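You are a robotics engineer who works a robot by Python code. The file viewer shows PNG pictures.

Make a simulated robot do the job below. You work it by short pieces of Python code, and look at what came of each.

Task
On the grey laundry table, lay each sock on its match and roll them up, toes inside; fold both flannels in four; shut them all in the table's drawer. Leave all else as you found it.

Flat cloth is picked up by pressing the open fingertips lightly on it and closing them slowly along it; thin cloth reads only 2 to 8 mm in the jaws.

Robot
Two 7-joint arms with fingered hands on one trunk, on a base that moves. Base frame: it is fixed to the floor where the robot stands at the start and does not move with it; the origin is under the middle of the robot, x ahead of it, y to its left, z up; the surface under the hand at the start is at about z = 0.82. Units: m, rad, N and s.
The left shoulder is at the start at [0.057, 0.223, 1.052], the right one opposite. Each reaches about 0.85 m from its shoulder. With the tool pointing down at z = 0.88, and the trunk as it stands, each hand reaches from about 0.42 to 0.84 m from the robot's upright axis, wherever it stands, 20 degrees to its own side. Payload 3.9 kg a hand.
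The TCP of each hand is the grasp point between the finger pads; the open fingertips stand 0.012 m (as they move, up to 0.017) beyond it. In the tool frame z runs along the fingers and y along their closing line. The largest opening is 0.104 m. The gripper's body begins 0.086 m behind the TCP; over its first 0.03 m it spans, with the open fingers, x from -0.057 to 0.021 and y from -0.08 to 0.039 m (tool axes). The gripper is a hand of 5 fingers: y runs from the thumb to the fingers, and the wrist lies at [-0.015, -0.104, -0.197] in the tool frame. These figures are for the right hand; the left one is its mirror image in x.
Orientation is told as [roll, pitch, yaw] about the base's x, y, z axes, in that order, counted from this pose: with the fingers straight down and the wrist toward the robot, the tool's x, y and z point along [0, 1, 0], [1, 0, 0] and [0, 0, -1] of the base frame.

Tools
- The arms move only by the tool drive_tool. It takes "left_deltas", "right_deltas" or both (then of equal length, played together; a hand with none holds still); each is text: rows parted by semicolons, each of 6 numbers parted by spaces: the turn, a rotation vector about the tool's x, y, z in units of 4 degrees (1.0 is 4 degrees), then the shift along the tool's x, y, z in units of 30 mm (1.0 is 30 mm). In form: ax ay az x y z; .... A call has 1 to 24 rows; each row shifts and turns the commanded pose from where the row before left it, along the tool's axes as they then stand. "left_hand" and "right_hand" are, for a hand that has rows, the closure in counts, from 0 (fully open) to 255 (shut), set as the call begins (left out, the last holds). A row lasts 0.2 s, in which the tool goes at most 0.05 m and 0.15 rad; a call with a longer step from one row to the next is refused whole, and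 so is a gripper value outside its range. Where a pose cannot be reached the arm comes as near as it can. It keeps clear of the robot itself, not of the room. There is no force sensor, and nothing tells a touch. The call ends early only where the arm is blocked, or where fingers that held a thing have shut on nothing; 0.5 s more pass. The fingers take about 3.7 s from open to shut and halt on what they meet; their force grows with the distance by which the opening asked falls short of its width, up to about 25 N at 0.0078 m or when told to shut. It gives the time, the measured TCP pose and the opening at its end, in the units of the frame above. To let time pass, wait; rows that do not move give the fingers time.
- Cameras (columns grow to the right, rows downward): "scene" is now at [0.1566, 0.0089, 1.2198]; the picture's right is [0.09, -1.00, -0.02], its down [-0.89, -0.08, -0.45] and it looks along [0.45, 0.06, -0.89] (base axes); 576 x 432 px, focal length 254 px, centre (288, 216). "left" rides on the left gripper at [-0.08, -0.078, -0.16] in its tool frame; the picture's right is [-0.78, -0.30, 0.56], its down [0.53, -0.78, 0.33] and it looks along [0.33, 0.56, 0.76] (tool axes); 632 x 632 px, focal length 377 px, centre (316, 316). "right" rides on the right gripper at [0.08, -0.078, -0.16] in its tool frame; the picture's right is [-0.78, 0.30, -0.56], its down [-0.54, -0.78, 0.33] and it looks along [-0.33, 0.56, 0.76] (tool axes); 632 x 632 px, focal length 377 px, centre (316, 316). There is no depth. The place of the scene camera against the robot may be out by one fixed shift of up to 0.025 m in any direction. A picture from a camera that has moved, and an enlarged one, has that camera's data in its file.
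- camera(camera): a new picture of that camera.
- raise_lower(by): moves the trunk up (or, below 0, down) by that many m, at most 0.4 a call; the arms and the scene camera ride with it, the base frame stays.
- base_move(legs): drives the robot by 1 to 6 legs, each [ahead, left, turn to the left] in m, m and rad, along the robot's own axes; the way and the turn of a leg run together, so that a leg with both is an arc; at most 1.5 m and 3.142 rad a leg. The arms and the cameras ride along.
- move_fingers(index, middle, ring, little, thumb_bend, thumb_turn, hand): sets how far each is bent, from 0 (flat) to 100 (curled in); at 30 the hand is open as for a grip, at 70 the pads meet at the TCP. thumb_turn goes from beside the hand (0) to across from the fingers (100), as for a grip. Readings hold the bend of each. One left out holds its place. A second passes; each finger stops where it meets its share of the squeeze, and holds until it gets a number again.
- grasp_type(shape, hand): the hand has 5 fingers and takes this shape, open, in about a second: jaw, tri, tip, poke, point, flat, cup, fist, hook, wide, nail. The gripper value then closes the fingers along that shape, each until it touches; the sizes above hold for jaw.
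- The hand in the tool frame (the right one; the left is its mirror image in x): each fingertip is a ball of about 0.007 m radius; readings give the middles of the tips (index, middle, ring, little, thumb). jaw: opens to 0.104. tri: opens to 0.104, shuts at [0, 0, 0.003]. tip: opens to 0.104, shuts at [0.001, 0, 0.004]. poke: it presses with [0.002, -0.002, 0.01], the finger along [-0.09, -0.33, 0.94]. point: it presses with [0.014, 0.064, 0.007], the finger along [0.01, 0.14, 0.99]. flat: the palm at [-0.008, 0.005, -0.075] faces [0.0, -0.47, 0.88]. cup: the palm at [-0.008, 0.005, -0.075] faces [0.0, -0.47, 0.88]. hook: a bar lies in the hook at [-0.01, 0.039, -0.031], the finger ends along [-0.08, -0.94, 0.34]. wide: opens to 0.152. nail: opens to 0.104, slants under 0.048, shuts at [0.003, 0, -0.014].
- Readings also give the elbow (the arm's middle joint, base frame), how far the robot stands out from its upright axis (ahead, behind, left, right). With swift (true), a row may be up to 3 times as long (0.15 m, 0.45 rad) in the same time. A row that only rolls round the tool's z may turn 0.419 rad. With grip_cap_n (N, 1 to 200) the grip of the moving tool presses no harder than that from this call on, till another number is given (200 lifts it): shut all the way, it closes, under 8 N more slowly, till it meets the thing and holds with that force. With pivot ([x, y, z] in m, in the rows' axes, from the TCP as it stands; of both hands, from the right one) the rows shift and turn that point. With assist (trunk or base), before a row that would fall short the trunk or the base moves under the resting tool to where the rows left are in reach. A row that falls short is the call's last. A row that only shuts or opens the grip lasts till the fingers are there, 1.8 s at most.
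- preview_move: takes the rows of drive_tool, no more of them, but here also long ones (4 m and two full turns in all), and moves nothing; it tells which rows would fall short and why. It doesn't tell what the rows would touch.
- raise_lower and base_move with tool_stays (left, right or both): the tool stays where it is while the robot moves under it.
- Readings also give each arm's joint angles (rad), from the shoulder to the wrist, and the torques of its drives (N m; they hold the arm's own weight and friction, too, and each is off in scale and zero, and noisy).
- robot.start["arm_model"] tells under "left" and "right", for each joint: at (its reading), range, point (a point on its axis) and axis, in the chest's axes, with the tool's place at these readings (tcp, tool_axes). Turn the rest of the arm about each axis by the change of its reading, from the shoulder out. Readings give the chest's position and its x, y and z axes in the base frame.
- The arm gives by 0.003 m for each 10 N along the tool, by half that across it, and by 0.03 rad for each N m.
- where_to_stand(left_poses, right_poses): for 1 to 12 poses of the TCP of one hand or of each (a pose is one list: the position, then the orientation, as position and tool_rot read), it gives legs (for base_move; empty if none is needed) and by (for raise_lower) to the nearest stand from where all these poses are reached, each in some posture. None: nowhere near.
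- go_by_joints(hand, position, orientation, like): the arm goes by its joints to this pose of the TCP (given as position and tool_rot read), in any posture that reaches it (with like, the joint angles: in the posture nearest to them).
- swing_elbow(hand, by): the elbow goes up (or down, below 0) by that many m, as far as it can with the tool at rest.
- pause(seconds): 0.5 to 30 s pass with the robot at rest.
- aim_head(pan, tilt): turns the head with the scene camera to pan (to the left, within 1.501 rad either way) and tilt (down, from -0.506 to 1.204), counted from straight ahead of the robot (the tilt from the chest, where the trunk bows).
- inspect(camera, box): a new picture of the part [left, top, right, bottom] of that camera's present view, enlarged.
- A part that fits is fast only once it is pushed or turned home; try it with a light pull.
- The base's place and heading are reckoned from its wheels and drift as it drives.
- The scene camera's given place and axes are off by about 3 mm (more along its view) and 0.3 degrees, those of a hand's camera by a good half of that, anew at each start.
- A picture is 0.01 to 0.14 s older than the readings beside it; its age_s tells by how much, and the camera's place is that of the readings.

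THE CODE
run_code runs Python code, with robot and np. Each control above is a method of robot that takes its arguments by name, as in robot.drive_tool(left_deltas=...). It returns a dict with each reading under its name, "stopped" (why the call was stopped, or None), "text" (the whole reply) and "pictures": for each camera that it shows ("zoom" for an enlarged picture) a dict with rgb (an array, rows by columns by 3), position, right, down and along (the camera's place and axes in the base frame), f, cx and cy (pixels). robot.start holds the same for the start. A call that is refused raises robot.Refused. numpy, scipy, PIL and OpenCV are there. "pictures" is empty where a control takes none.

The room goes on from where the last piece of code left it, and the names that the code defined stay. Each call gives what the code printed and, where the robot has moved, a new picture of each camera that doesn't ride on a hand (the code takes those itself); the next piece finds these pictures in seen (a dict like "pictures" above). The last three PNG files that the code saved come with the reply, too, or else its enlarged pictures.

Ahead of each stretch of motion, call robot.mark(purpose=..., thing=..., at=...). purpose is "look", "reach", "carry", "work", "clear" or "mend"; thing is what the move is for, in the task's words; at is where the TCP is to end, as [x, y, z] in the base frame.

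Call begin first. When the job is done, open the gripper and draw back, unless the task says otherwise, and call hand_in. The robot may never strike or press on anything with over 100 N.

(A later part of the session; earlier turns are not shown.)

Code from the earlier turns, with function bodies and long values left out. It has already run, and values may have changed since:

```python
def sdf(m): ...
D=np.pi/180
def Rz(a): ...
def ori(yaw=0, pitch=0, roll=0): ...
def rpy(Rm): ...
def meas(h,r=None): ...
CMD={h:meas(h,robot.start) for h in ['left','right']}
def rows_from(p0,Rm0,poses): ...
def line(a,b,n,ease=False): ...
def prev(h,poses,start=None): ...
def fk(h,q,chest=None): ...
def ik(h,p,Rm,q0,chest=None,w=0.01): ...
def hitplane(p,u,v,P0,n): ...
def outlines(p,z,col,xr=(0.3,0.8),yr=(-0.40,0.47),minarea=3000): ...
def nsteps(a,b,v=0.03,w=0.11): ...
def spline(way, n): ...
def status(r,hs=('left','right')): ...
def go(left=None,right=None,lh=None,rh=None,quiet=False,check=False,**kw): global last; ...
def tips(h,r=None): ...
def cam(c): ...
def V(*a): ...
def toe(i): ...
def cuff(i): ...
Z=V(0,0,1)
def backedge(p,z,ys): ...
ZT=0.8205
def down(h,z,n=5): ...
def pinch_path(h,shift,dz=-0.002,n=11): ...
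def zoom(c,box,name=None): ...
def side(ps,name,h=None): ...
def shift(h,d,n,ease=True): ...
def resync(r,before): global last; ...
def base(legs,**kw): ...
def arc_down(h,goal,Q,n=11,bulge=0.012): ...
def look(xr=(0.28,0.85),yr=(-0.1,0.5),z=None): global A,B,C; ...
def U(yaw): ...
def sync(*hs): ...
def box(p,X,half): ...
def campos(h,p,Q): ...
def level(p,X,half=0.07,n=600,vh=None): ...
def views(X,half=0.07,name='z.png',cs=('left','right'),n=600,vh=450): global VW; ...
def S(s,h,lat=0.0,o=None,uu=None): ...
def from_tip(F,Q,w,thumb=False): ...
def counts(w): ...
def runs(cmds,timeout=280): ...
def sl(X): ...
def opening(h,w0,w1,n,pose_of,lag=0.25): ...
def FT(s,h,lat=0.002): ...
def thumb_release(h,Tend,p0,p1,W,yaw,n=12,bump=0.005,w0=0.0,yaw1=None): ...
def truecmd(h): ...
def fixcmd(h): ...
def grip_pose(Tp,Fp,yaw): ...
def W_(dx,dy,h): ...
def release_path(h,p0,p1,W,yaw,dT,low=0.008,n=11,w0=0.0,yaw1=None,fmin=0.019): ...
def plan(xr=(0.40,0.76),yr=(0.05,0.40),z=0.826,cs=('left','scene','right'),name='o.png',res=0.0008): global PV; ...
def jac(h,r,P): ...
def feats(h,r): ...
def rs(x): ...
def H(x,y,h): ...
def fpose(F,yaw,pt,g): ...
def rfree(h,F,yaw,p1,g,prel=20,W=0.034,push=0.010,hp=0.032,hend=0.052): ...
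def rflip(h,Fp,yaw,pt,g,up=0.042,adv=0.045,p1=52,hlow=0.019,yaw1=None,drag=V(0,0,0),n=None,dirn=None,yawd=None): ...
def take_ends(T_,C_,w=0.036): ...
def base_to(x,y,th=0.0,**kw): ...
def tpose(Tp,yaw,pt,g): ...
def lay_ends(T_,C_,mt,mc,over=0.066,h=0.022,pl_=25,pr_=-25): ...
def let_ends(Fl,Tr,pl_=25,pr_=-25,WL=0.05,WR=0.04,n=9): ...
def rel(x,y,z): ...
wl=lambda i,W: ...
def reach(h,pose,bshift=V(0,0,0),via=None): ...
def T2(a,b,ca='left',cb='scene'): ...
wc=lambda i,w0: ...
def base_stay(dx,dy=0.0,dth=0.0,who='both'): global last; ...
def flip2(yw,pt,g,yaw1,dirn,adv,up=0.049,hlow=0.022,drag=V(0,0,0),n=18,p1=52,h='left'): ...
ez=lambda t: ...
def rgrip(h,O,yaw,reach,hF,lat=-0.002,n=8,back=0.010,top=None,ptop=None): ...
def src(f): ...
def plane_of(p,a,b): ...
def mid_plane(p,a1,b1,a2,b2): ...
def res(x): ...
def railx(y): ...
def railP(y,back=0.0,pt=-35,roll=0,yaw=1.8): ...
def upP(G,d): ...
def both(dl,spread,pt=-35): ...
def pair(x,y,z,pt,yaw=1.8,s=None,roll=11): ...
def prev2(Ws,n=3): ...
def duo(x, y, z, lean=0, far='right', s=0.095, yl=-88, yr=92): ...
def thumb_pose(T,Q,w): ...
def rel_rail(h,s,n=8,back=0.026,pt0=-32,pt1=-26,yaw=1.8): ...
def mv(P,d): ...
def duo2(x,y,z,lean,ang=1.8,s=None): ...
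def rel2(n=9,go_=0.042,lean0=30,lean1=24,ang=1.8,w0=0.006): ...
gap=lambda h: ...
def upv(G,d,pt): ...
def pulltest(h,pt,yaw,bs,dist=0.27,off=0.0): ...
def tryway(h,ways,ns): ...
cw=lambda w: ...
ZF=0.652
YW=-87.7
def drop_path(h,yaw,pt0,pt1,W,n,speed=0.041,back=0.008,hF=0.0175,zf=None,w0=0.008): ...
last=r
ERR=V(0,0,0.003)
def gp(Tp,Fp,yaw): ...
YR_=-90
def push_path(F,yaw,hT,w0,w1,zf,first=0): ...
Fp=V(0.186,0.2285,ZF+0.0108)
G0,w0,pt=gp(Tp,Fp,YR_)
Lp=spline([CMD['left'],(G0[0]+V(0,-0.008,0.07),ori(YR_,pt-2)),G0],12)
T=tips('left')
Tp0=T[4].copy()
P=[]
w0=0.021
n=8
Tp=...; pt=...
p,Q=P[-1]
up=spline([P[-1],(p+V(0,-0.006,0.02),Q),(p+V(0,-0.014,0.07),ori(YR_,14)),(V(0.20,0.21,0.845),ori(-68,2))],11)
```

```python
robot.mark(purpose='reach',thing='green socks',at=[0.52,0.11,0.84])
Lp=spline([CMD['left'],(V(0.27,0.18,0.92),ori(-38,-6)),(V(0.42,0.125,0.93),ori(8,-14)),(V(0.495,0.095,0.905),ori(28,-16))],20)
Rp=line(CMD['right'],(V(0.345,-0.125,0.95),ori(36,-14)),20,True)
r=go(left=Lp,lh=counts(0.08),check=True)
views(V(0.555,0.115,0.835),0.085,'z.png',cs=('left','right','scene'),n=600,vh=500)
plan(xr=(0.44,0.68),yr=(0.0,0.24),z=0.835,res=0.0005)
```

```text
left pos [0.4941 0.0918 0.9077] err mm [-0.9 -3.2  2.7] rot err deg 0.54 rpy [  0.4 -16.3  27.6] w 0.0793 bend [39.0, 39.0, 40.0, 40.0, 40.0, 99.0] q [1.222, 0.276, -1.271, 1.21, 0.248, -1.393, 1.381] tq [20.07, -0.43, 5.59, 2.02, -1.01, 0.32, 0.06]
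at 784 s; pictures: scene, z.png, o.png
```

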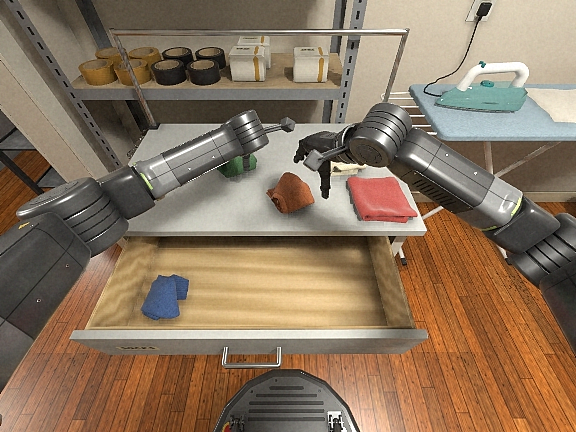

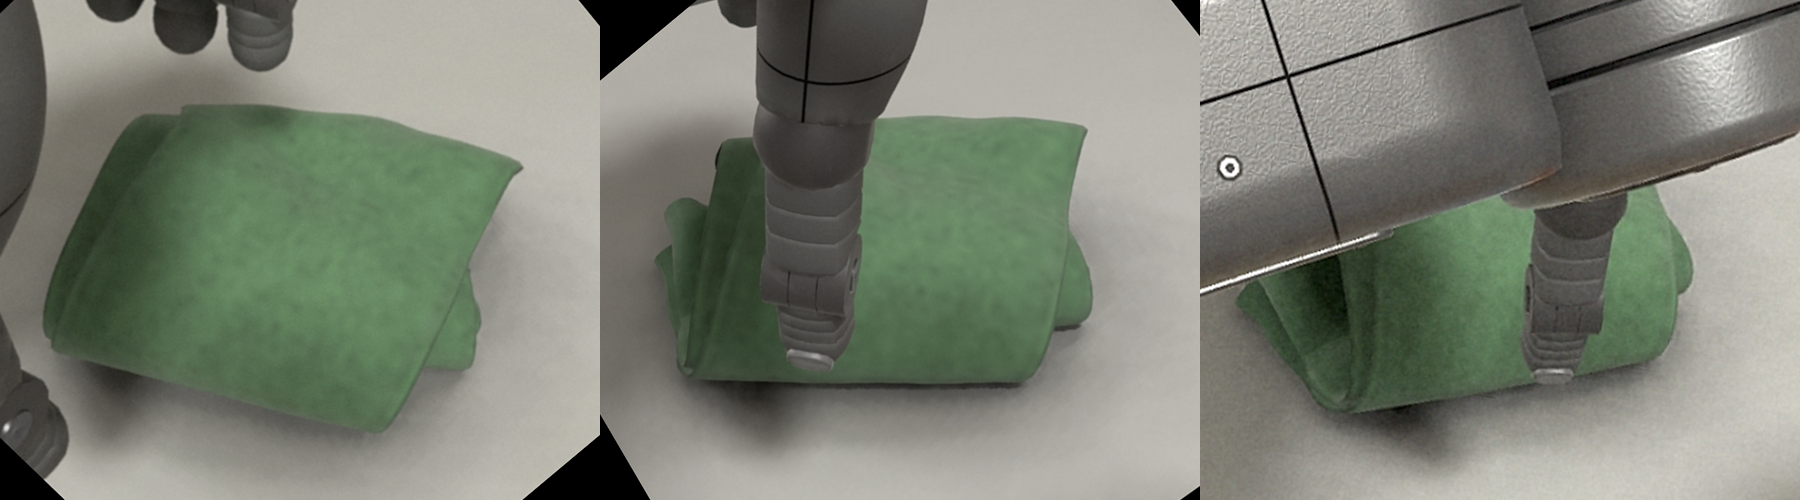

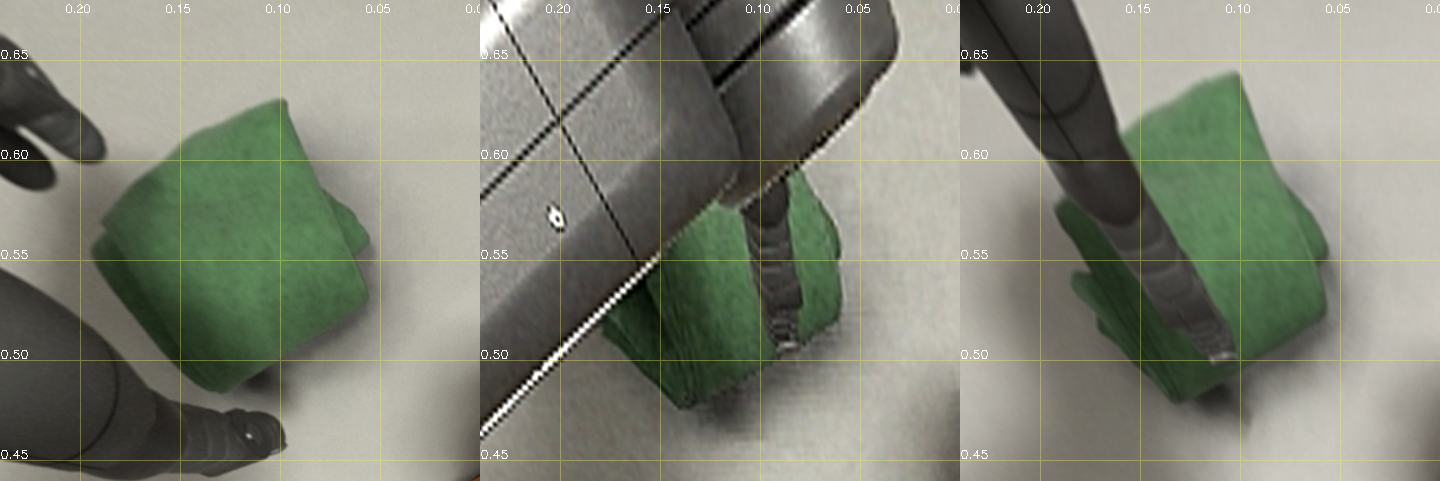

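```python
def gpz(Tp,Fp,yaw,err):
    c,Q,w,pt=grip_pose(np.array(Tp,float),np.array(Fp,float),yaw); return (c-err,Q),w,pt
def gather_path(F,yaw,hT,w0,w1,z0,err,extra=2):
    n=int(np.ceil(((w0-w1)/0.028+0.1)/0.2))+extra; P=[]
    for i in range(1,n+1):
        w=max(w1,wc(i,w0)); pt=np.degrees(np.arcsin(np.clip((z0+hT-F[2])/(w+0.014),-0.6,0.6)))
        c,Q=fpose(F,yaw,pt,w); P.append((c-err,Q))
    return P
E2=V(-0.001,-0.003,0.0027)
O=V(0.5065,0.095,ZT); yg=30; ug=U(yg); vg=U(yg+90)
Tp=O-ug*0.012-vg*0.005+Z*0.0085; Fp=O+ug*0.067-vg*0.005+Z*0.030
G0,w0,pt=gpz(Tp,Fp,yg,E2); print(w0,pt,G0[0])
robot.mark(purpose='reach',thing='green socks',at=[float(v) for v in G0[0]])
r=go(left=spline([CMD['left'],(G0[0]+Z*0.04-ug*0.004,G0[1]),G0],9),lh=counts(w0),check=True)
print((tips('left')-Z*ZT).round(4).tolist())
views(V(0.555,0.115,0.835),0.085,'z.png',cs=('left','right'),n=600,vh=500)
```

```text
0.06787337784652593 -15.224430018519026 [0.53301973 0.10696032 0.84042717]
left pos [0.5321 0.1035 0.8435] err mm [-0.9 -3.5  3.1] rot err deg 0.41 rpy [  0.3 -15.2  29.6] w 0.0669 bend [43.0, 44.0, 44.0, 44.0, 45.0, 99.0] q [1.197, 0.133, -1.299, 0.808, 0.229, -1.143, 1.393] tq [20.41, -1.66, 3.73, 1.73, -0.84, 0.32, 0.11]
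[[0.5702, 0.1188, 0.0304], [0.5621, 0.1338, 0.0302], [0.5532, 0.1454, 0.0338], [0.5441, 0.1595, 0.0475], [0.4987, 0.0841, 0.0091]]
at 787 s; pictures: scene, z.png
```

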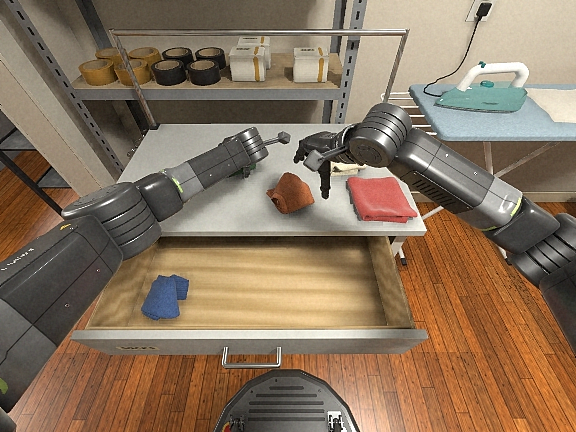

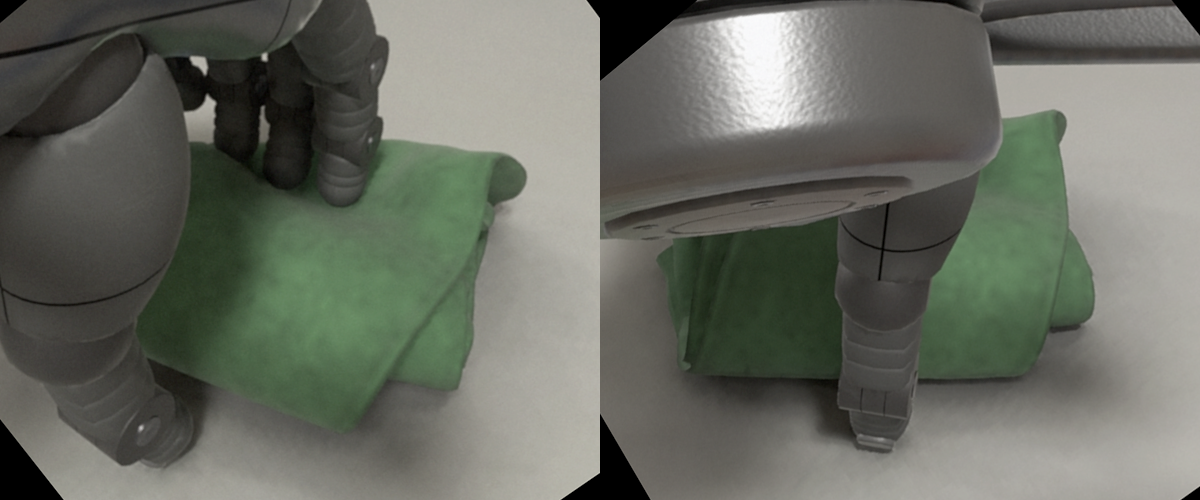

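```python
Fp[2]=ZT+0.028
P=gather_path(Fp,yg,0.0085,0.067,0.022,ZT,E2)
r=go(left=P,lh=255,grip_cap_n=12,check=True)
print((tips('left')-Z*ZT).round(4).tolist(),gap('left'))
views(V(0.555,0.115,0.84),0.085,'z0.png',cs=('left','right'),n=600,vh=500)
robot.mark(purpose='carry',thing='green socks',at=[0.18,0.17,0.68])
p,Q=CMD['left']
r=go(left=spline([CMD['left'],(p+V(-0.002,0,0.02),Q),(p+V(-0.03,0.0,0.06),ori(24,-26))],7),check=True)
print(gap('left'))
views(CMD['left'][0],0.085,'z.png',cs=('left','right'),n=600,vh=500)
```

```text
left pos [0.5519 0.1151 0.8449] err mm [-1.1 -3.4  5.5] rot err deg 0.46 rpy [  0.3 -33.   29.5] w 0.0079 bend [66.0, 68.0, 71.0, 72.0, 59.0, 100.0] q [1.148, 0.11, -1.417, 0.766, -0.127, -1.094, 1.686] tq [17.28, -1.27, 2.89, 0.76, -0.17, 0.07, 0.05]
[[0.5651, 0.1155, 0.0259], [0.5542, 0.1291, 0.0232], [0.5399, 0.1405, 0.0249], [0.5261, 0.1502, 0.035], [0.5375, 0.1058, 0.0082]] 0.016
left pos [0.5213 0.1147 0.9035] err mm [-1.7 -3.8  4.1] rot err deg 0.59 rpy [  0.1 -26.1  23.4] w 0.0006 bend [66.0, 70.0, 71.0, 72.0, 63.0, 100.0] q [1.21, 0.326, -1.354, 1.192, 0.099, -1.216, 1.459] tq [20.81, -0.48, 5.82, 1.14, -1.01, 0.16, 0.05]
0.010800000000000002
at 795 s; pictures: scene, z0.png, z.png
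```

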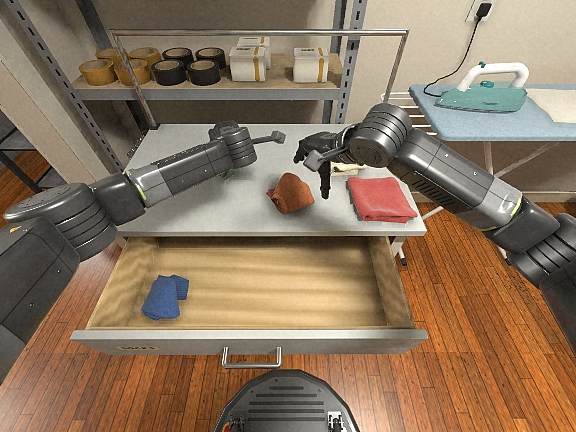

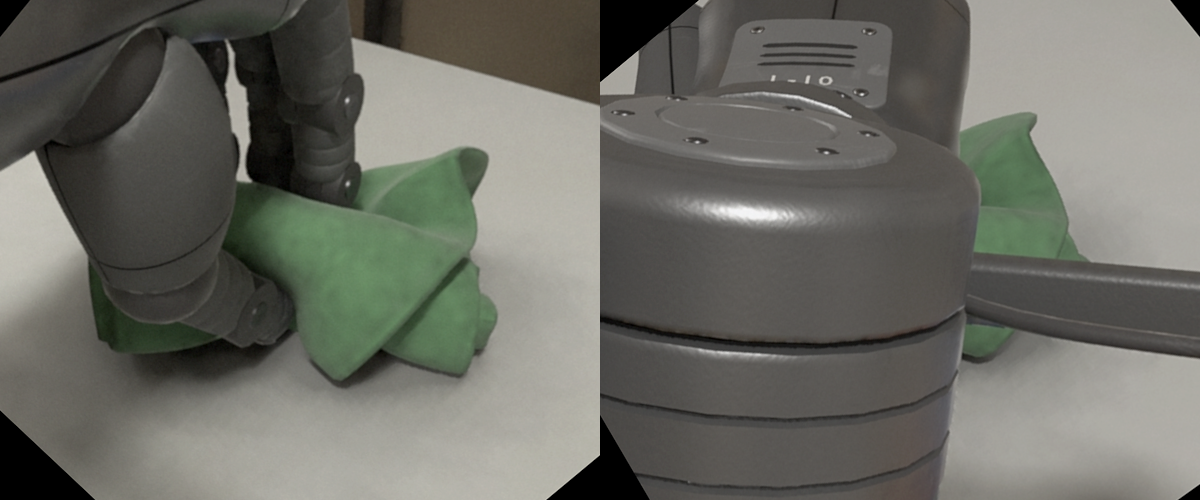

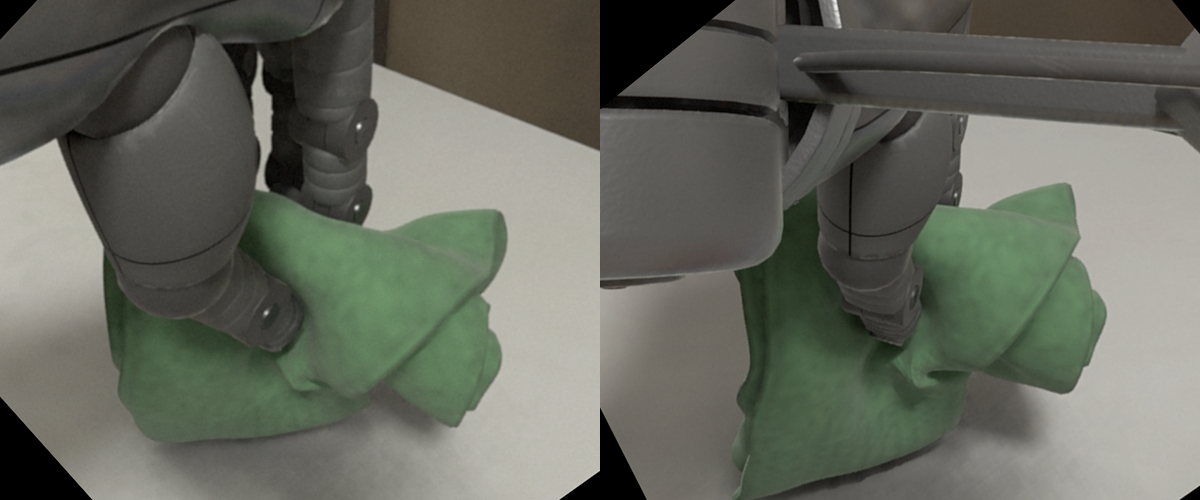

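```python
Lp=spline([CMD['left'],(V(0.45,0.125,0.935),ori(0,-20)),(V(0.28,0.09,0.925),ori(-48,-14)),(V(0.195,0.035,0.86),ori(-78,-12)),(V(0.185,0.02,0.785),ori(YW,-12))],22)
r=go(left=Lp,check=True); print(gap('left'))
views(CMD['left'][0]-Z*0.02,0.08,'z0.png',cs=('left','scene'),n=600,vh=550)
assert gap('left')>0.004
W=[(V(0.184,0.04,0.748),ori(YW,-12)),(V(0.182,0.085,0.718),ori(YW,-12)),(V(0.181,0.125,0.693),ori(YW,-12)),(V(0.180,0.162,ZF+0.021),ori(YW,-12))]
r=go(left=spline([CMD['left']]+W,14),check=True)
print((tips('left')-Z*ZF).round(4).tolist(),gap('left'))
views(CMD['left'][0]+V(0,-0.01,0),0.09,'z.png',cs=('left','scene'),n=600,vh=550)
```

```text
left pos [0.1828 0.0198 0.7879] err mm [-2.2 -0.2  2.9] rot err deg 0.52 rpy [  0.1 -11.7 -88.1] w 0.0 bend [67.0, 71.0, 72.0, 72.0, 64.0, 98.0] q [1.112, 0.829, -1.646, 1.813, 1.843, -0.578, -0.984] tq [14.21, 1.13, 5.99, 1.59, 0.4, 0.47, 0.06]
0.008500000000000002
left pos [0.1796 0.161  0.68  ] err mm [-0.4 -1.   7. ] rot err deg 0.49 rpy [  0.2 -12.1 -88.2] w 0.0 bend [67.0, 71.0, 72.0, 72.0, 64.0, 98.0] q [0.773, 0.93, -1.426, 1.414, 2.231, -0.787, -1.745] tq [9.06, 6.29, 3.07, -0.99, -0.56, 0.17, -0.07]
[[0.1747, 0.1539, 0.025], [0.1914, 0.1567, 0.0242], [0.2068, 0.1611, 0.0279], [0.2228, 0.1634, 0.0397], [0.1729, 0.1783, 0.0204]] 0.008500000000000002
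at 807 s; pictures: scene, z0.png, z.png
```

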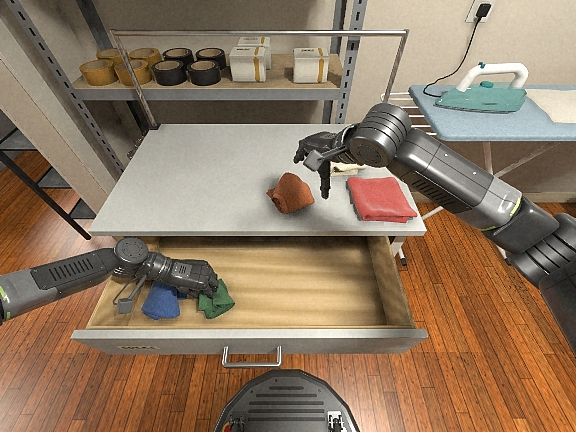

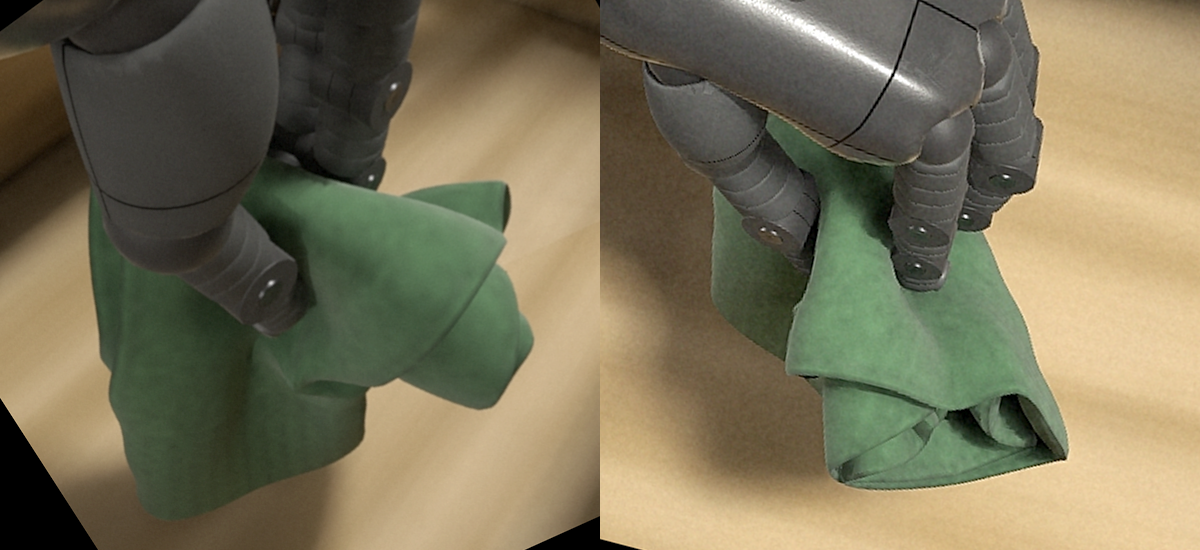

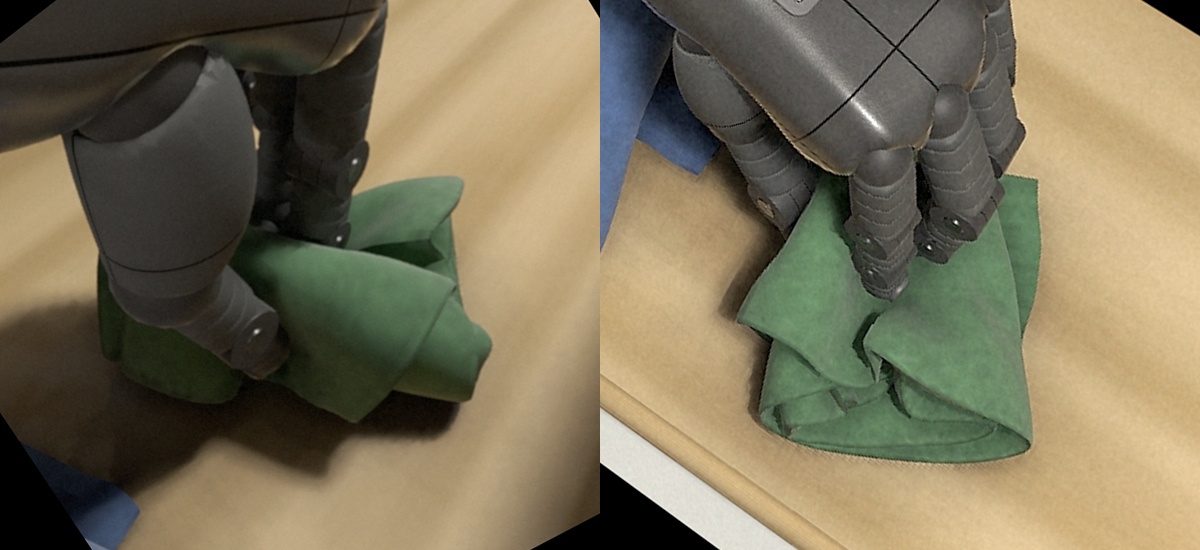

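```python
robot.mark(purpose='clear',thing='green socks',at=[0.2,0.12,0.84])
r=go(left=shift('left',(0,0,0.008),2),quiet=True)
T=tips('left'); print((T-Z*ZF).round(4).tolist(),(meas('left')[0]-CMD['left'][0]).round(4))
def unpinch(h,yaw,W,hT,zf,err,hF=None,fwd=0.0,n=None,w0=0.009):
    p,Q=meas(h); ft=np.array(last[h+'_fingertips']); F0=p+Q@V(0,ft[:2,1].mean(),0.004); T0_=p+Q@V(0,ft[4,1],0.003)
    n=n or int(np.ceil(((W-w0)/0.028+0.1)/0.2)); P=[]; pt0=rpy(Q)[1]/D
    for i in range(1,n+1):
        t=i/n; w=min(W,w0+max(0,0.028*(0.2*i-0.1))); F=F0+U(yaw)*fwd*t
        if hF: F[2]=F0[2]+(zf+hF-F0[2])*min(1,t*3)
        ptE=np.degrees(np.arcsin((zf+hT-F[2])/(W+0.014))); Q=ori(yaw,pt0+(ptE-pt0)*t)
        fy=w/2+0.007+(ft[:2,1].mean()-(w0/2+0.007))*max(0,1-i/3)
        P.append((F-Q@V(0,fy,0.004)-err,Q))
    return P
E3=V(-0.0004,-0.001,0.003)
P=unpinch('left',YW,0.05,0.016,ZF,E3,hF=0.033,fwd=0.004)
p,Q=P[-1]
up=spline([P[-1],(p+V(0,-0.002,0.025),Q),(p+V(0,-0.01,0.075),ori(YW,-10)),(V(0.20,0.12,0.845),ori(-66,-6))],11)
r=go(left=P+up,lh=counts(0.052),check=True)
views(V(0.17,0.17,0.67),0.10,'z.png',cs=('left','scene'),n=700,vh=600)
plan(xr=(0.05,0.30),yr=(0.06,0.38),z=0.665,cs=('left','scene'),res=0.0005)
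```

```text
[[0.174, 0.1559, 0.0299], [0.1907, 0.1587, 0.0291], [0.2061, 0.1631, 0.0327], [0.2221, 0.1653, 0.0445], [0.1721, 0.1803, 0.0254]] [-0.0011  0.001   0.0039]
left pos [0.199  0.1191 0.8487] err mm [-1.  -0.9  3.7] rot err deg 0.58 rpy [  0.3  -5.9 -66.5] w 0.0524 bend [50.0, 50.0, 50.0, 50.0, 50.0, 100.0] q [1.185, 1.133, -1.564, 2.032, 1.541, -0.609, -0.449] tq [11.93, 2.32, 6.53, 0.94, 0.32, 0.81, 0.05]
at 814 s; pictures: scene, z.png, o.png
```

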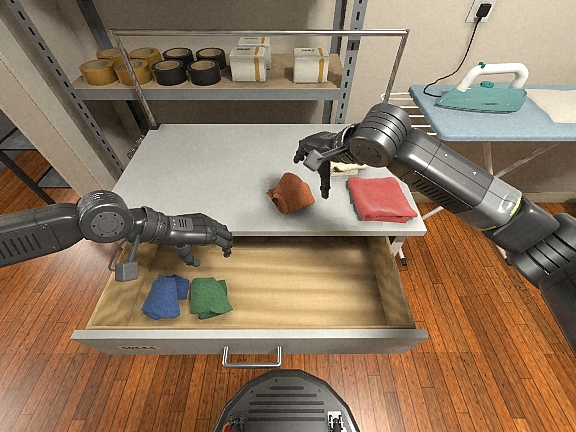

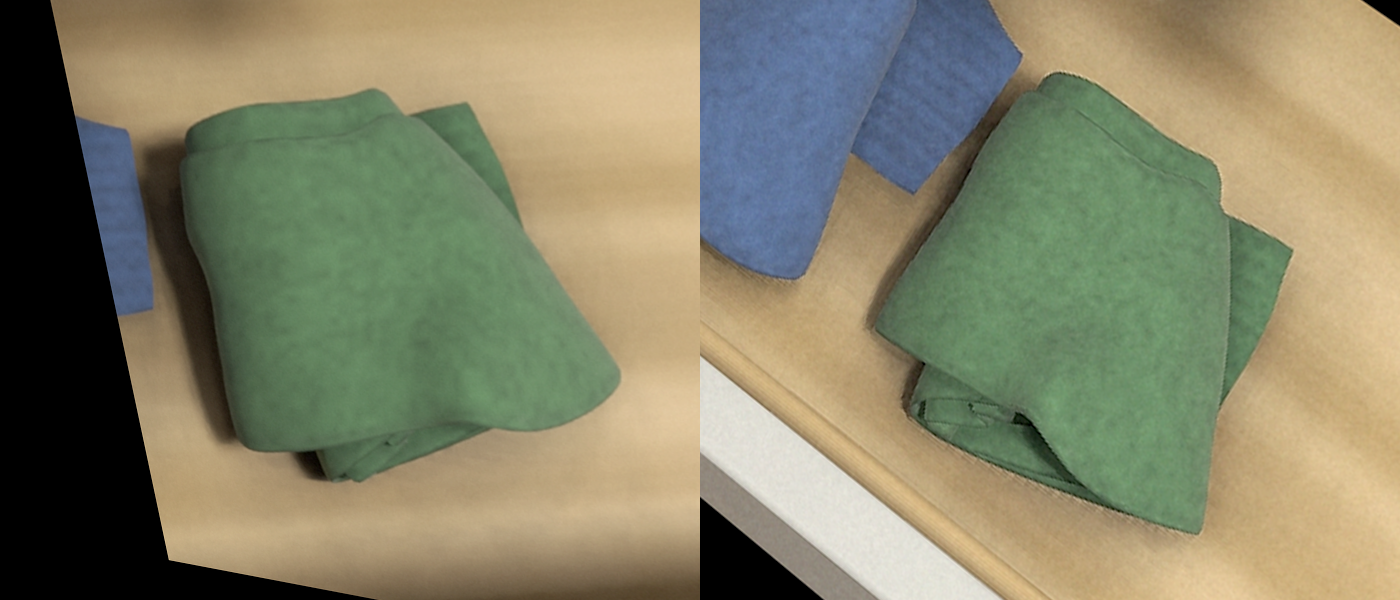

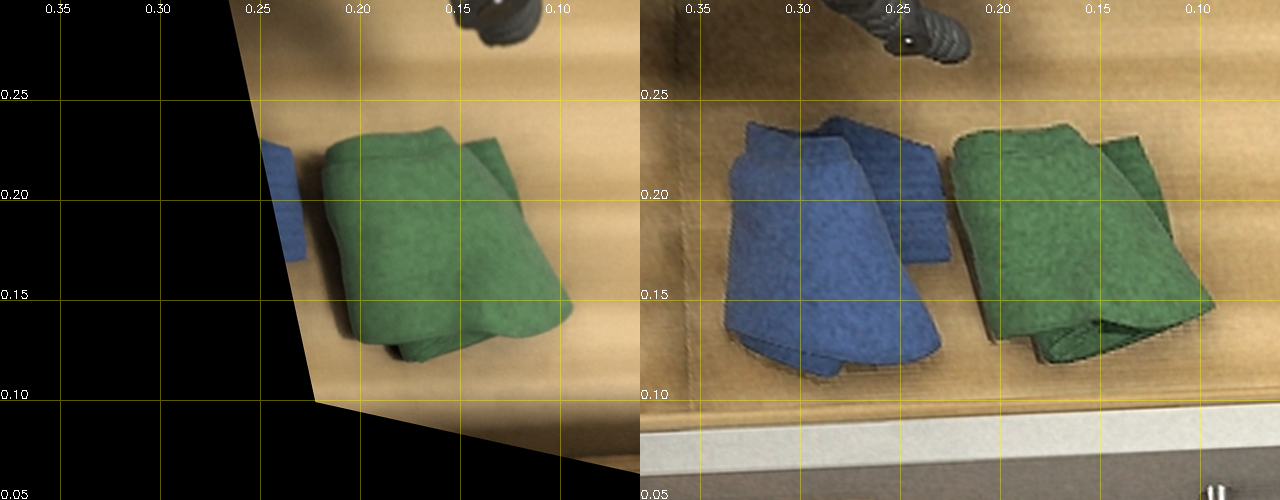

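```python
views(V(0.42,-0.055,0.835),0.095,'z.png',cs=('left','right','scene'),n=600,vh=520)
plan(xr=(0.31,0.55),yr=(-0.16,0.06),z=0.835,cs=('right','scene'),res=0.0005)
```

```text
at 818 s; pictures: z.png, o.png
```

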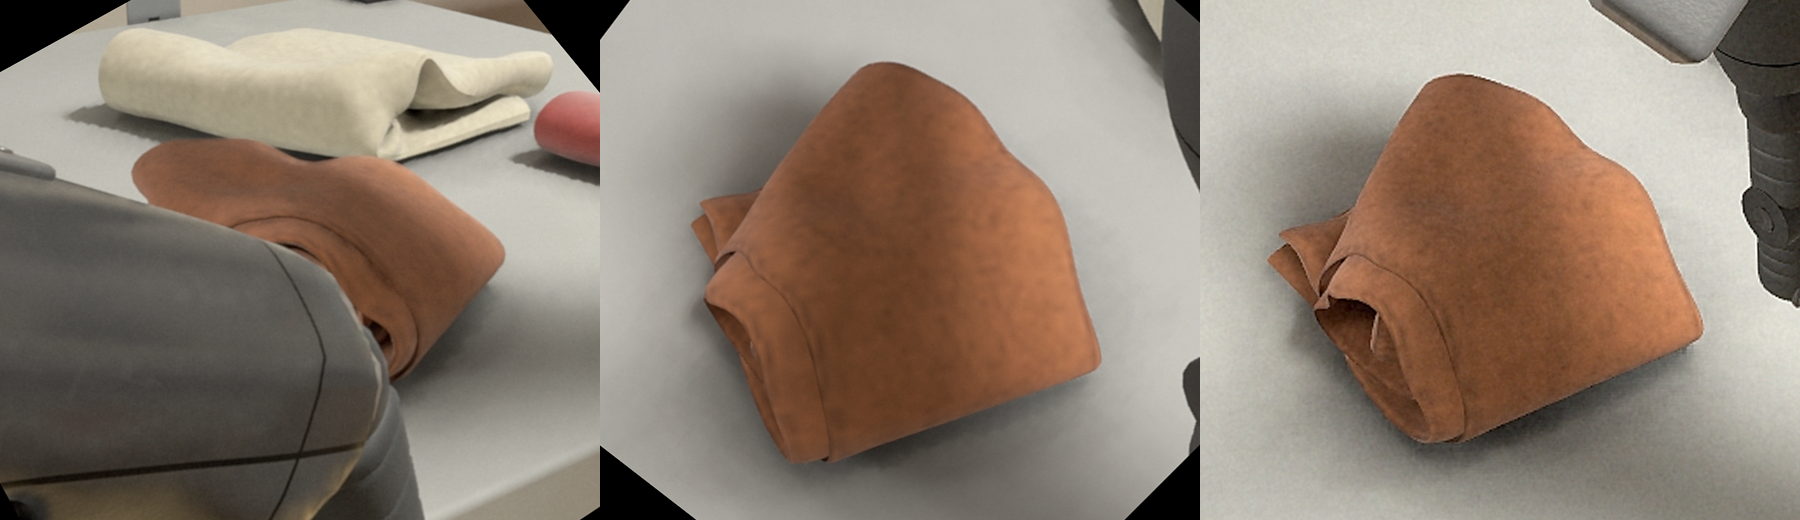

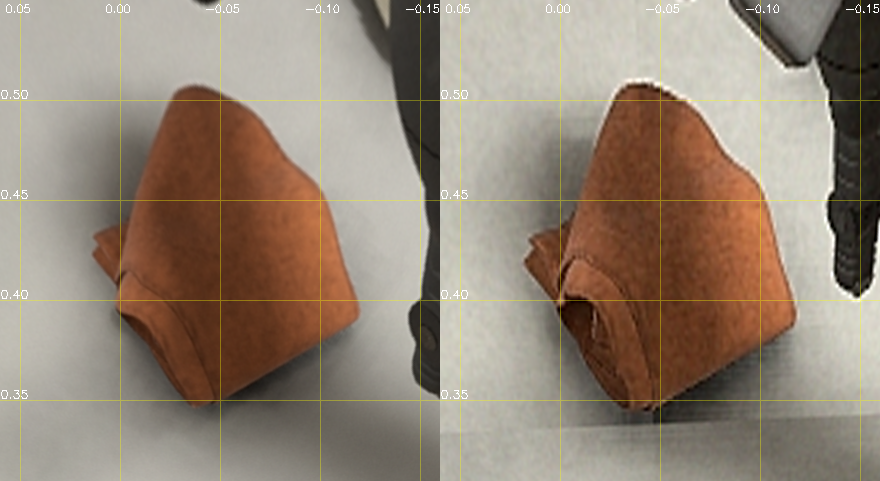

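```python
O=V(0.371,-0.079,ZT); yg=28; ug=U(yg); vg=U(yg+90)
E2=V(-0.001,-0.0025,0.0028)
Tp=O-ug*0.012-vg*0.003+Z*0.0085; Fp=O+ug*0.074-vg*0.003+Z*0.029
G0,w0,pt=gpz(Tp,Fp,yg,E2); print(w0,pt,G0[0])
RA=(V(0.33,-0.40,0.97),ori(30,-14))
Lp=spline([CMD['left'],(V(0.245,0.07,0.91),ori(-35,-10)),(V(0.34,-0.02,0.915),ori(5,-14)),(G0[0]+Z*0.045-ug*0.004,G0[1]),G0],23)
Rp=line(CMD['right'],RA,12,True)
robot.mark(purpose='reach',thing='orange socks',at=[float(v) for v in G0[0]])
r=go(left=Lp,right=Rp,lh=counts(w0),check=True)
print((tips('left')-Z*ZT).round(4).tolist())
views(V(0.42,-0.055,0.835),0.095,'z.png',cs=('left','right','scene'),n=600,vh=500)
```

```text
0.07440955830678045 -13.40750843706322 [ 0.40006322 -0.06497623  0.83985461]
left pos [ 0.398  -0.0686  0.8424] err mm [-2.1 -3.6  2.5] rot err deg 0.59 rpy [  0.4 -13.6  27.5] w 0.0742 bend [41.0, 41.0, 41.0, 41.0, 41.0, 99.0] q [1.101, -0.014, -1.395, 1.227, 0.155, -1.62, 1.621] tq [17.85, -3.37, 4.73, 2.16, -0.9, 0.03, 0.09]
right pos [ 0.3311 -0.4     0.9713] err mm [1.1 0.  1.3] rot err deg 0.31 rpy [  0.  -14.   30.3] w 0.0976 bend [31.0, 30.0, 30.0, 31.0, 34.0, 97.0] q [0.805, 1.374, -0.791, 1.85, 1.517, -0.71, -0.113] tq [11.78, 10.2, 5.56, 0.77, 0.07, 0.83, 0.21]
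[[0.44, -0.0539, 0.0284], [0.4317, -0.0384, 0.0287], [0.4242, -0.0237, 0.0329], [0.4153, -0.0113, 0.0459], [0.3598, -0.0889, 0.0086]]
at 824 s; pictures: scene, z.png
```

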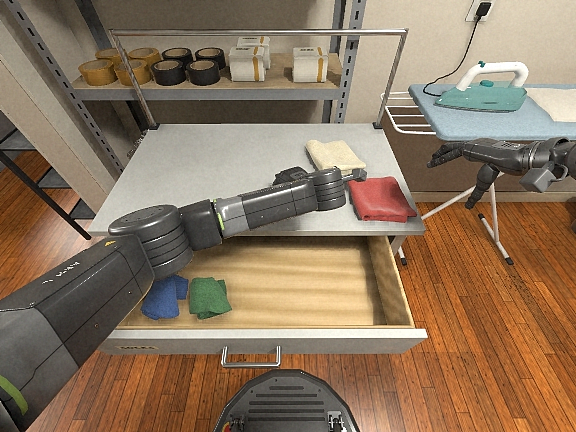

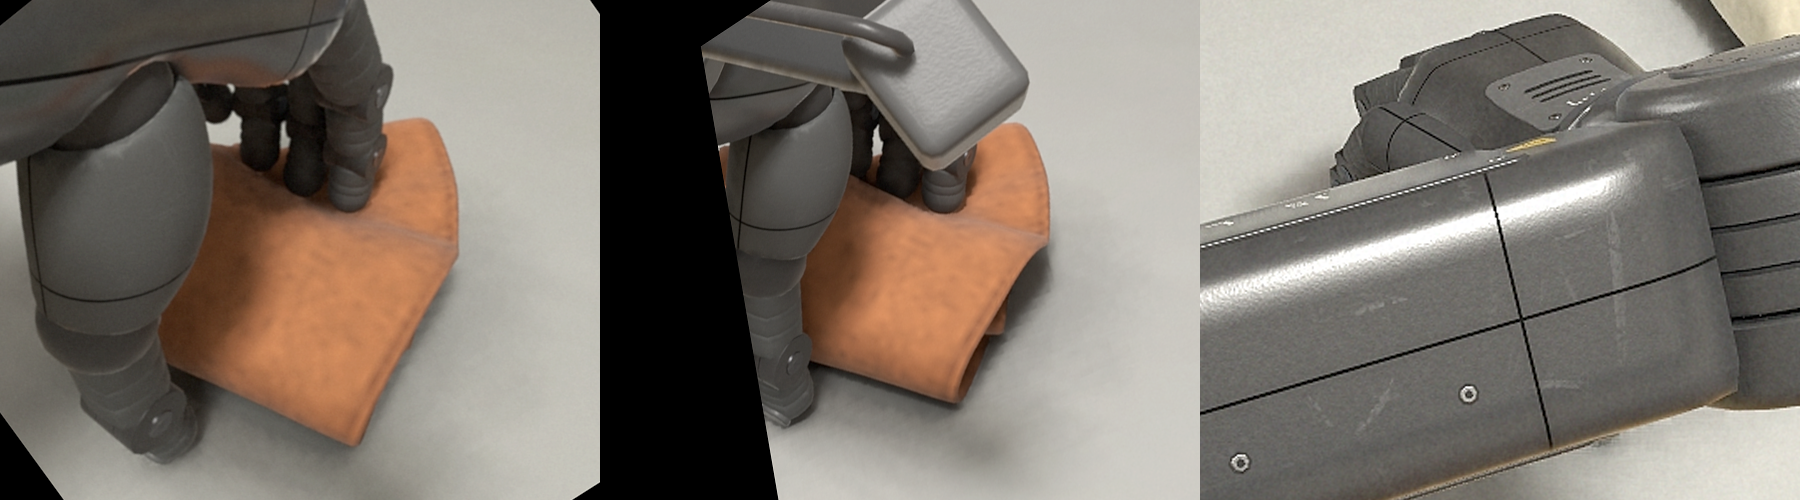

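```python
Fp[2]=ZT+0.024
G1,w1,pt=gpz(Tp,Fp,yg,E2)
r=go(left=line(CMD['left'],G1,2))
print((tips('left')-Z*ZT).round(4).tolist())
P=gather_path(Fp,yg,0.0085,0.074,0.020,ZT,E2)
r=go(left=P,lh=255,grip_cap_n=12,check=True)
print((tips('left')-Z*ZT).round(4).tolist(),gap('left'))
views(V(0.42,-0.055,0.84),0.09,'z0.png',cs=('left','right'),n=600,vh=500)
robot.mark(purpose='carry',thing='orange socks',at=[0.17,0.04,0.68])
p,Q=CMD['left']
r=go(left=spline([CMD['left'],(p+V(-0.002,0,0.02),Q),(p+V(-0.025,0.0,0.075),ori(22,-24))],8),check=True)
print(gap('left'))
views(CMD['left'][0]-Z*0.01,0.09,'z.png',cs=('left','right'),n=600,vh=500)
```

```text
left pos [ 0.3981 -0.0679  0.8398] err mm [-2.1 -3.   2.4] rot err deg 0.54 rpy [  0.2 -10.4  27.5] w 0.0738 bend [42.0, 42.0, 41.0, 41.0, 41.0, 99.0] q [1.101, -0.01, -1.363, 1.213, 0.199, -1.604, 1.592] tq [16.95, -3.17, 4.4, 1.84, -0.7, 0.06, 0.08]
[[0.4403, -0.0531, 0.0234], [0.4313, -0.0372, 0.0239], [0.4248, -0.0228, 0.0278], [0.4166, -0.01, 0.0408], [0.3593, -0.0885, 0.0084]]
left pos [ 0.4212 -0.0553  0.8427] err mm [-2.6 -2.9  5.2] rot err deg 0.95 rpy [  0.3 -27.6  27.1] w 0.0095 bend [66.0, 68.0, 71.0, 71.0, 59.0, 100.0] q [1.1, -0.023, -1.525, 1.175, -0.038, -1.588, 1.733] tq [14.8, -2.84, 3.72, 0.76, -0.21, -0.06, 0.02]
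[[0.4338, -0.0557, 0.0226], [0.4254, -0.0412, 0.0225], [0.4127, -0.0287, 0.023], [0.399, -0.0189, 0.0345], [0.4043, -0.0647, 0.0086]] 0.018600000000000005
left pos [ 0.3959 -0.055   0.9146] err mm [-2.9 -2.6  2.1] rot err deg 0.6 rpy [  0.5 -23.9  21.4] w 0.0018 bend [66.0, 70.0, 71.0, 72.0, 61.0, 100.0] q [1.185, 0.096, -1.445, 1.491, 0.082, -1.703, 1.588] tq [18.61, -2.37, 5.98, 1.73, -1.18, -0.04, 0.03]
0.013799999999999998
at 835 s; pictures: scene, z0.png, z.png
```

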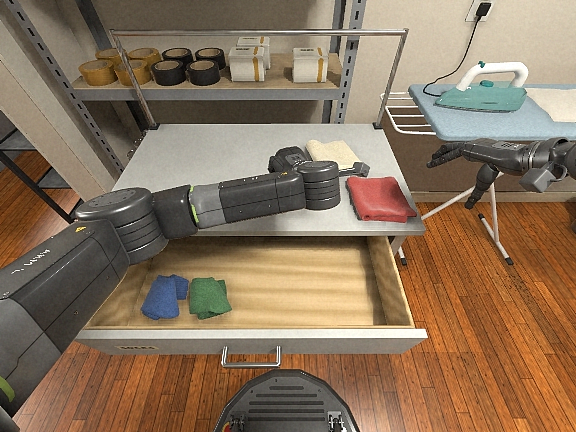

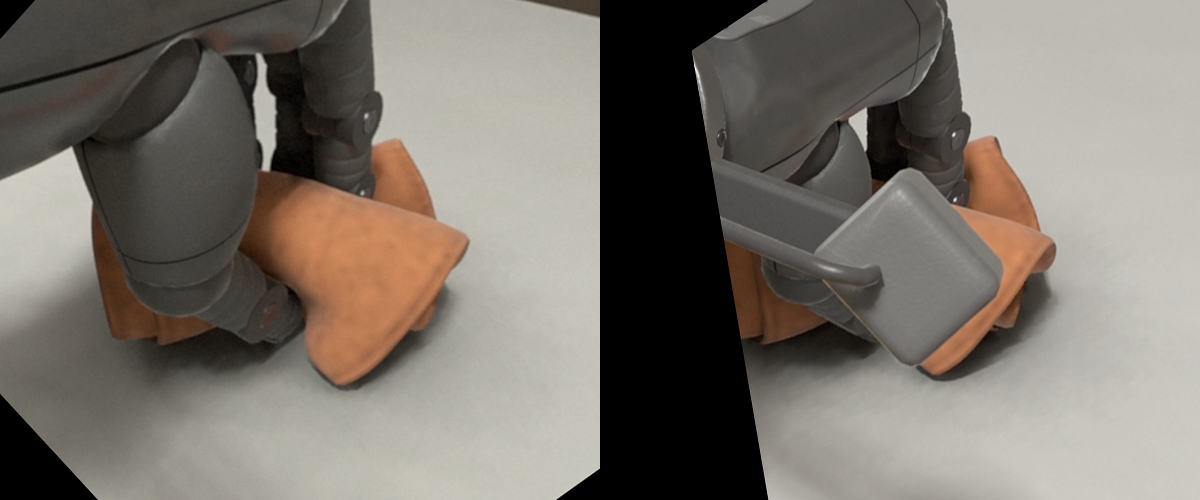

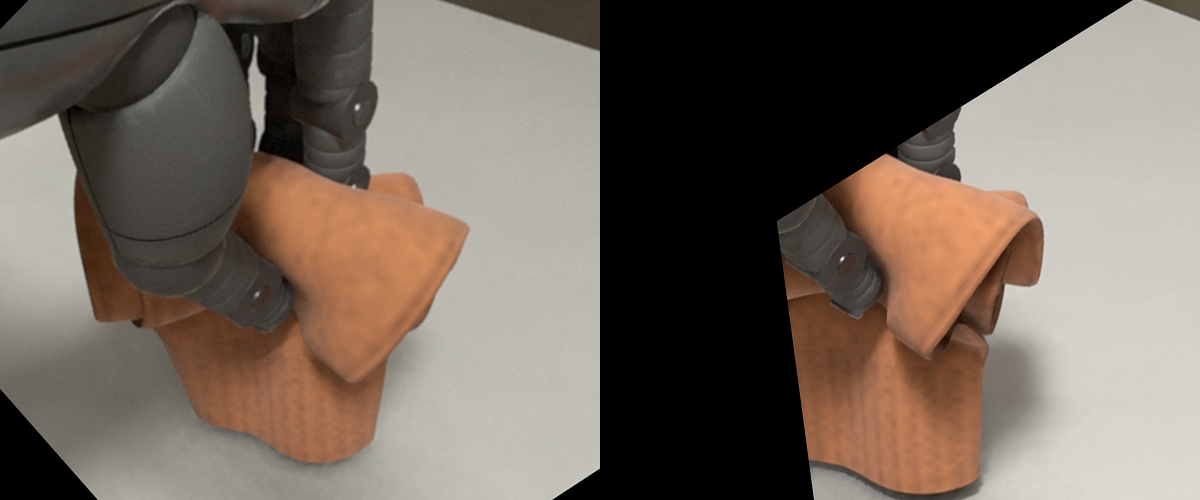

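```python
Lp=spline([CMD['left'],(V(0.35,-0.065,0.94),ori(-2,-20)),(V(0.25,-0.10,0.925),ori(-48,-18)),(V(0.19,-0.13,0.865),ori(-78,-18)),(V(0.18,-0.135,0.795),ori(YW,-18))],22)
r=go(left=Lp,check=True); print(gap('left'))
views(CMD['left'][0]-Z*0.02,0.08,'z0.png',cs=('left','scene'),n=600,vh=550)
assert gap('left')>0.004
W=[(V(0.179,-0.115,0.762),ori(YW,-18)),(V(0.177,-0.065,0.728),ori(YW,-18)),(V(0.175,-0.015,0.698),ori(YW,-18)),(V(0.173,0.026,ZF+0.026),ori(YW,-18))]
r=go(left=spline([CMD['left']]+W,15),check=True)
print((tips('left')-Z*ZF).round(4).tolist(),gap('left'))
views(CMD['left'][0]+V(0,-0.01,0),0.09,'z.png',cs=('left','scene'),n=600,vh=550)
```

```text
left pos [ 0.1777 -0.1356  0.797 ] err mm [-2.3 -0.6  2. ] rot err deg 0.7 rpy [  0.2 -17.6 -88.3] w 0.0016 bend [67.0, 71.0, 72.0, 72.0, 61.0, 97.0] q [1.593, 0.258, -2.33, 1.728, 1.183, 0.136, 0.194] tq [16.35, -0.42, 5.87, 0.1, 0.05, 1.03, -0.02]
0.0112
left pos [0.1713 0.0252 0.6813] err mm [-1.7 -0.8  3.3] rot err deg 0.64 rpy [  0.2 -17.7 -88.3] w 0.0016 bend [67.0, 71.0, 72.0, 72.0, 61.0, 97.0] q [1.318, 0.578, -2.365, 1.508, 0.41, 0.417, 0.564] tq [14.91, 0.26, 3.45, -0.09, 0.15, 0.55, 0.02]
[[0.1631, 0.0183, 0.0258], [0.1814, 0.0214, 0.0263], [0.199, 0.0276, 0.0294], [0.2145, 0.0287, 0.0416], [0.1632, 0.0451, 0.0195]] 0.0112
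at 847 s; pictures: scene, z0.png, z.png
```

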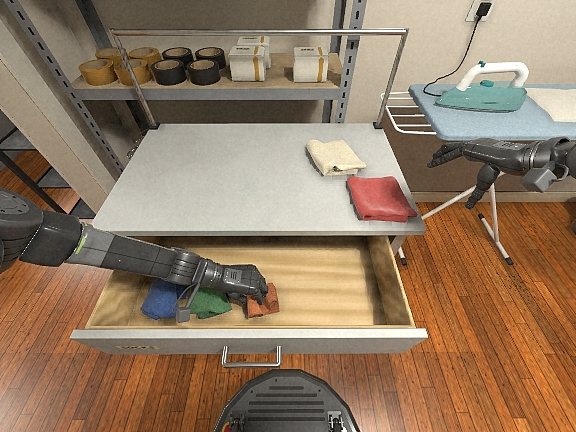

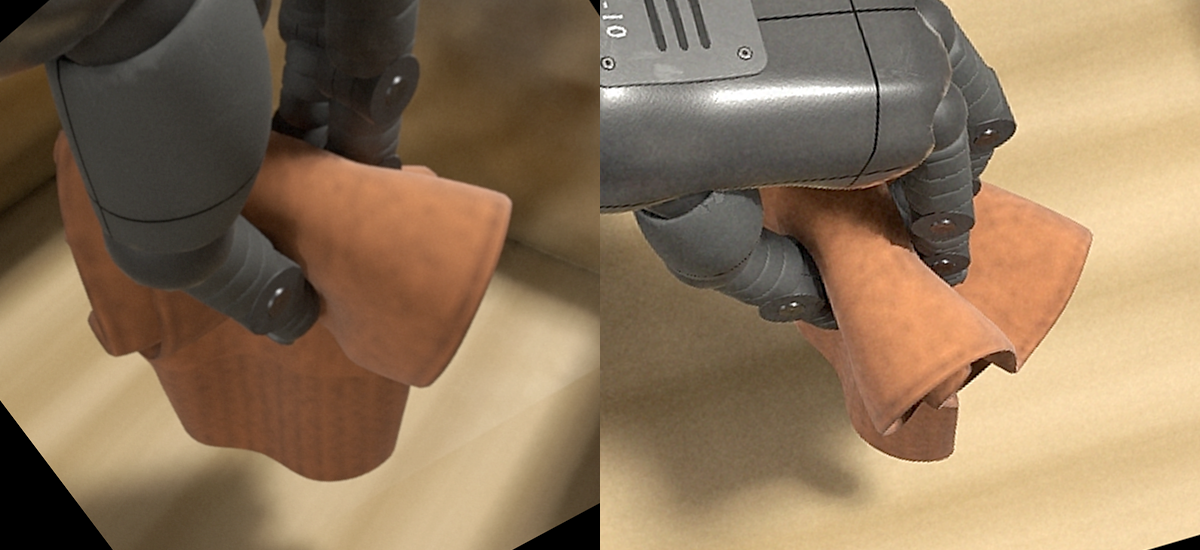

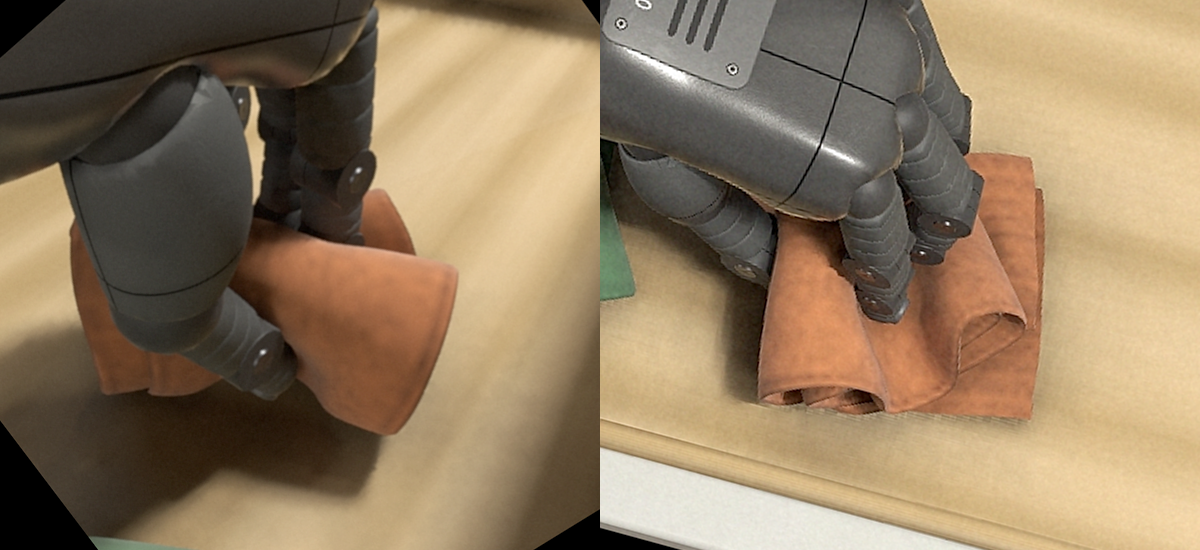

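```python
robot.mark(purpose='clear',thing='orange socks',at=[0.2,0.0,0.84])
E3=V(-0.0017,-0.0008,0.0023)
r=go(left=shift('left',(0,0,0.002),1),quiet=True)
P=unpinch('left',YW,0.062,0.017,ZF,E3,hF=0.0285,fwd=0.033,w0=0.011)
p,Q=P[-1]
up=spline([P[-1],(p+V(0,-0.002,0.025),Q),(p+V(0,-0.008,0.075),ori(YW,-12)),(V(0.21,-0.02,0.85),ori(-80,-14))],11)
r=go(left=P+up,lh=counts(0.062),check=True)
views(V(0.17,0.02,0.67),0.10,'z.png',cs=('left','scene'),n=700,vh=600)
plan(xr=(0.05,0.30),yr=(-0.10,0.22),z=0.665,cs=('left','scene'),res=0.0005)
```

```text
left pos [ 0.2074 -0.0217  0.8523] err mm [-2.6 -1.7  2.3] rot err deg 0.82 rpy [ -0.1 -13.6 -80.7] w 0.0618 bend [46.0, 46.0, 46.0, 46.0, 46.0, 99.0] q [1.841, 0.534, -2.445, 1.904, 0.555, 0.145, 0.873] tq [15.9, -0.71, 5.76, -0.8, 0.07, 0.63, 0.06]
at 854 s; pictures: scene, z.png, o.png
```

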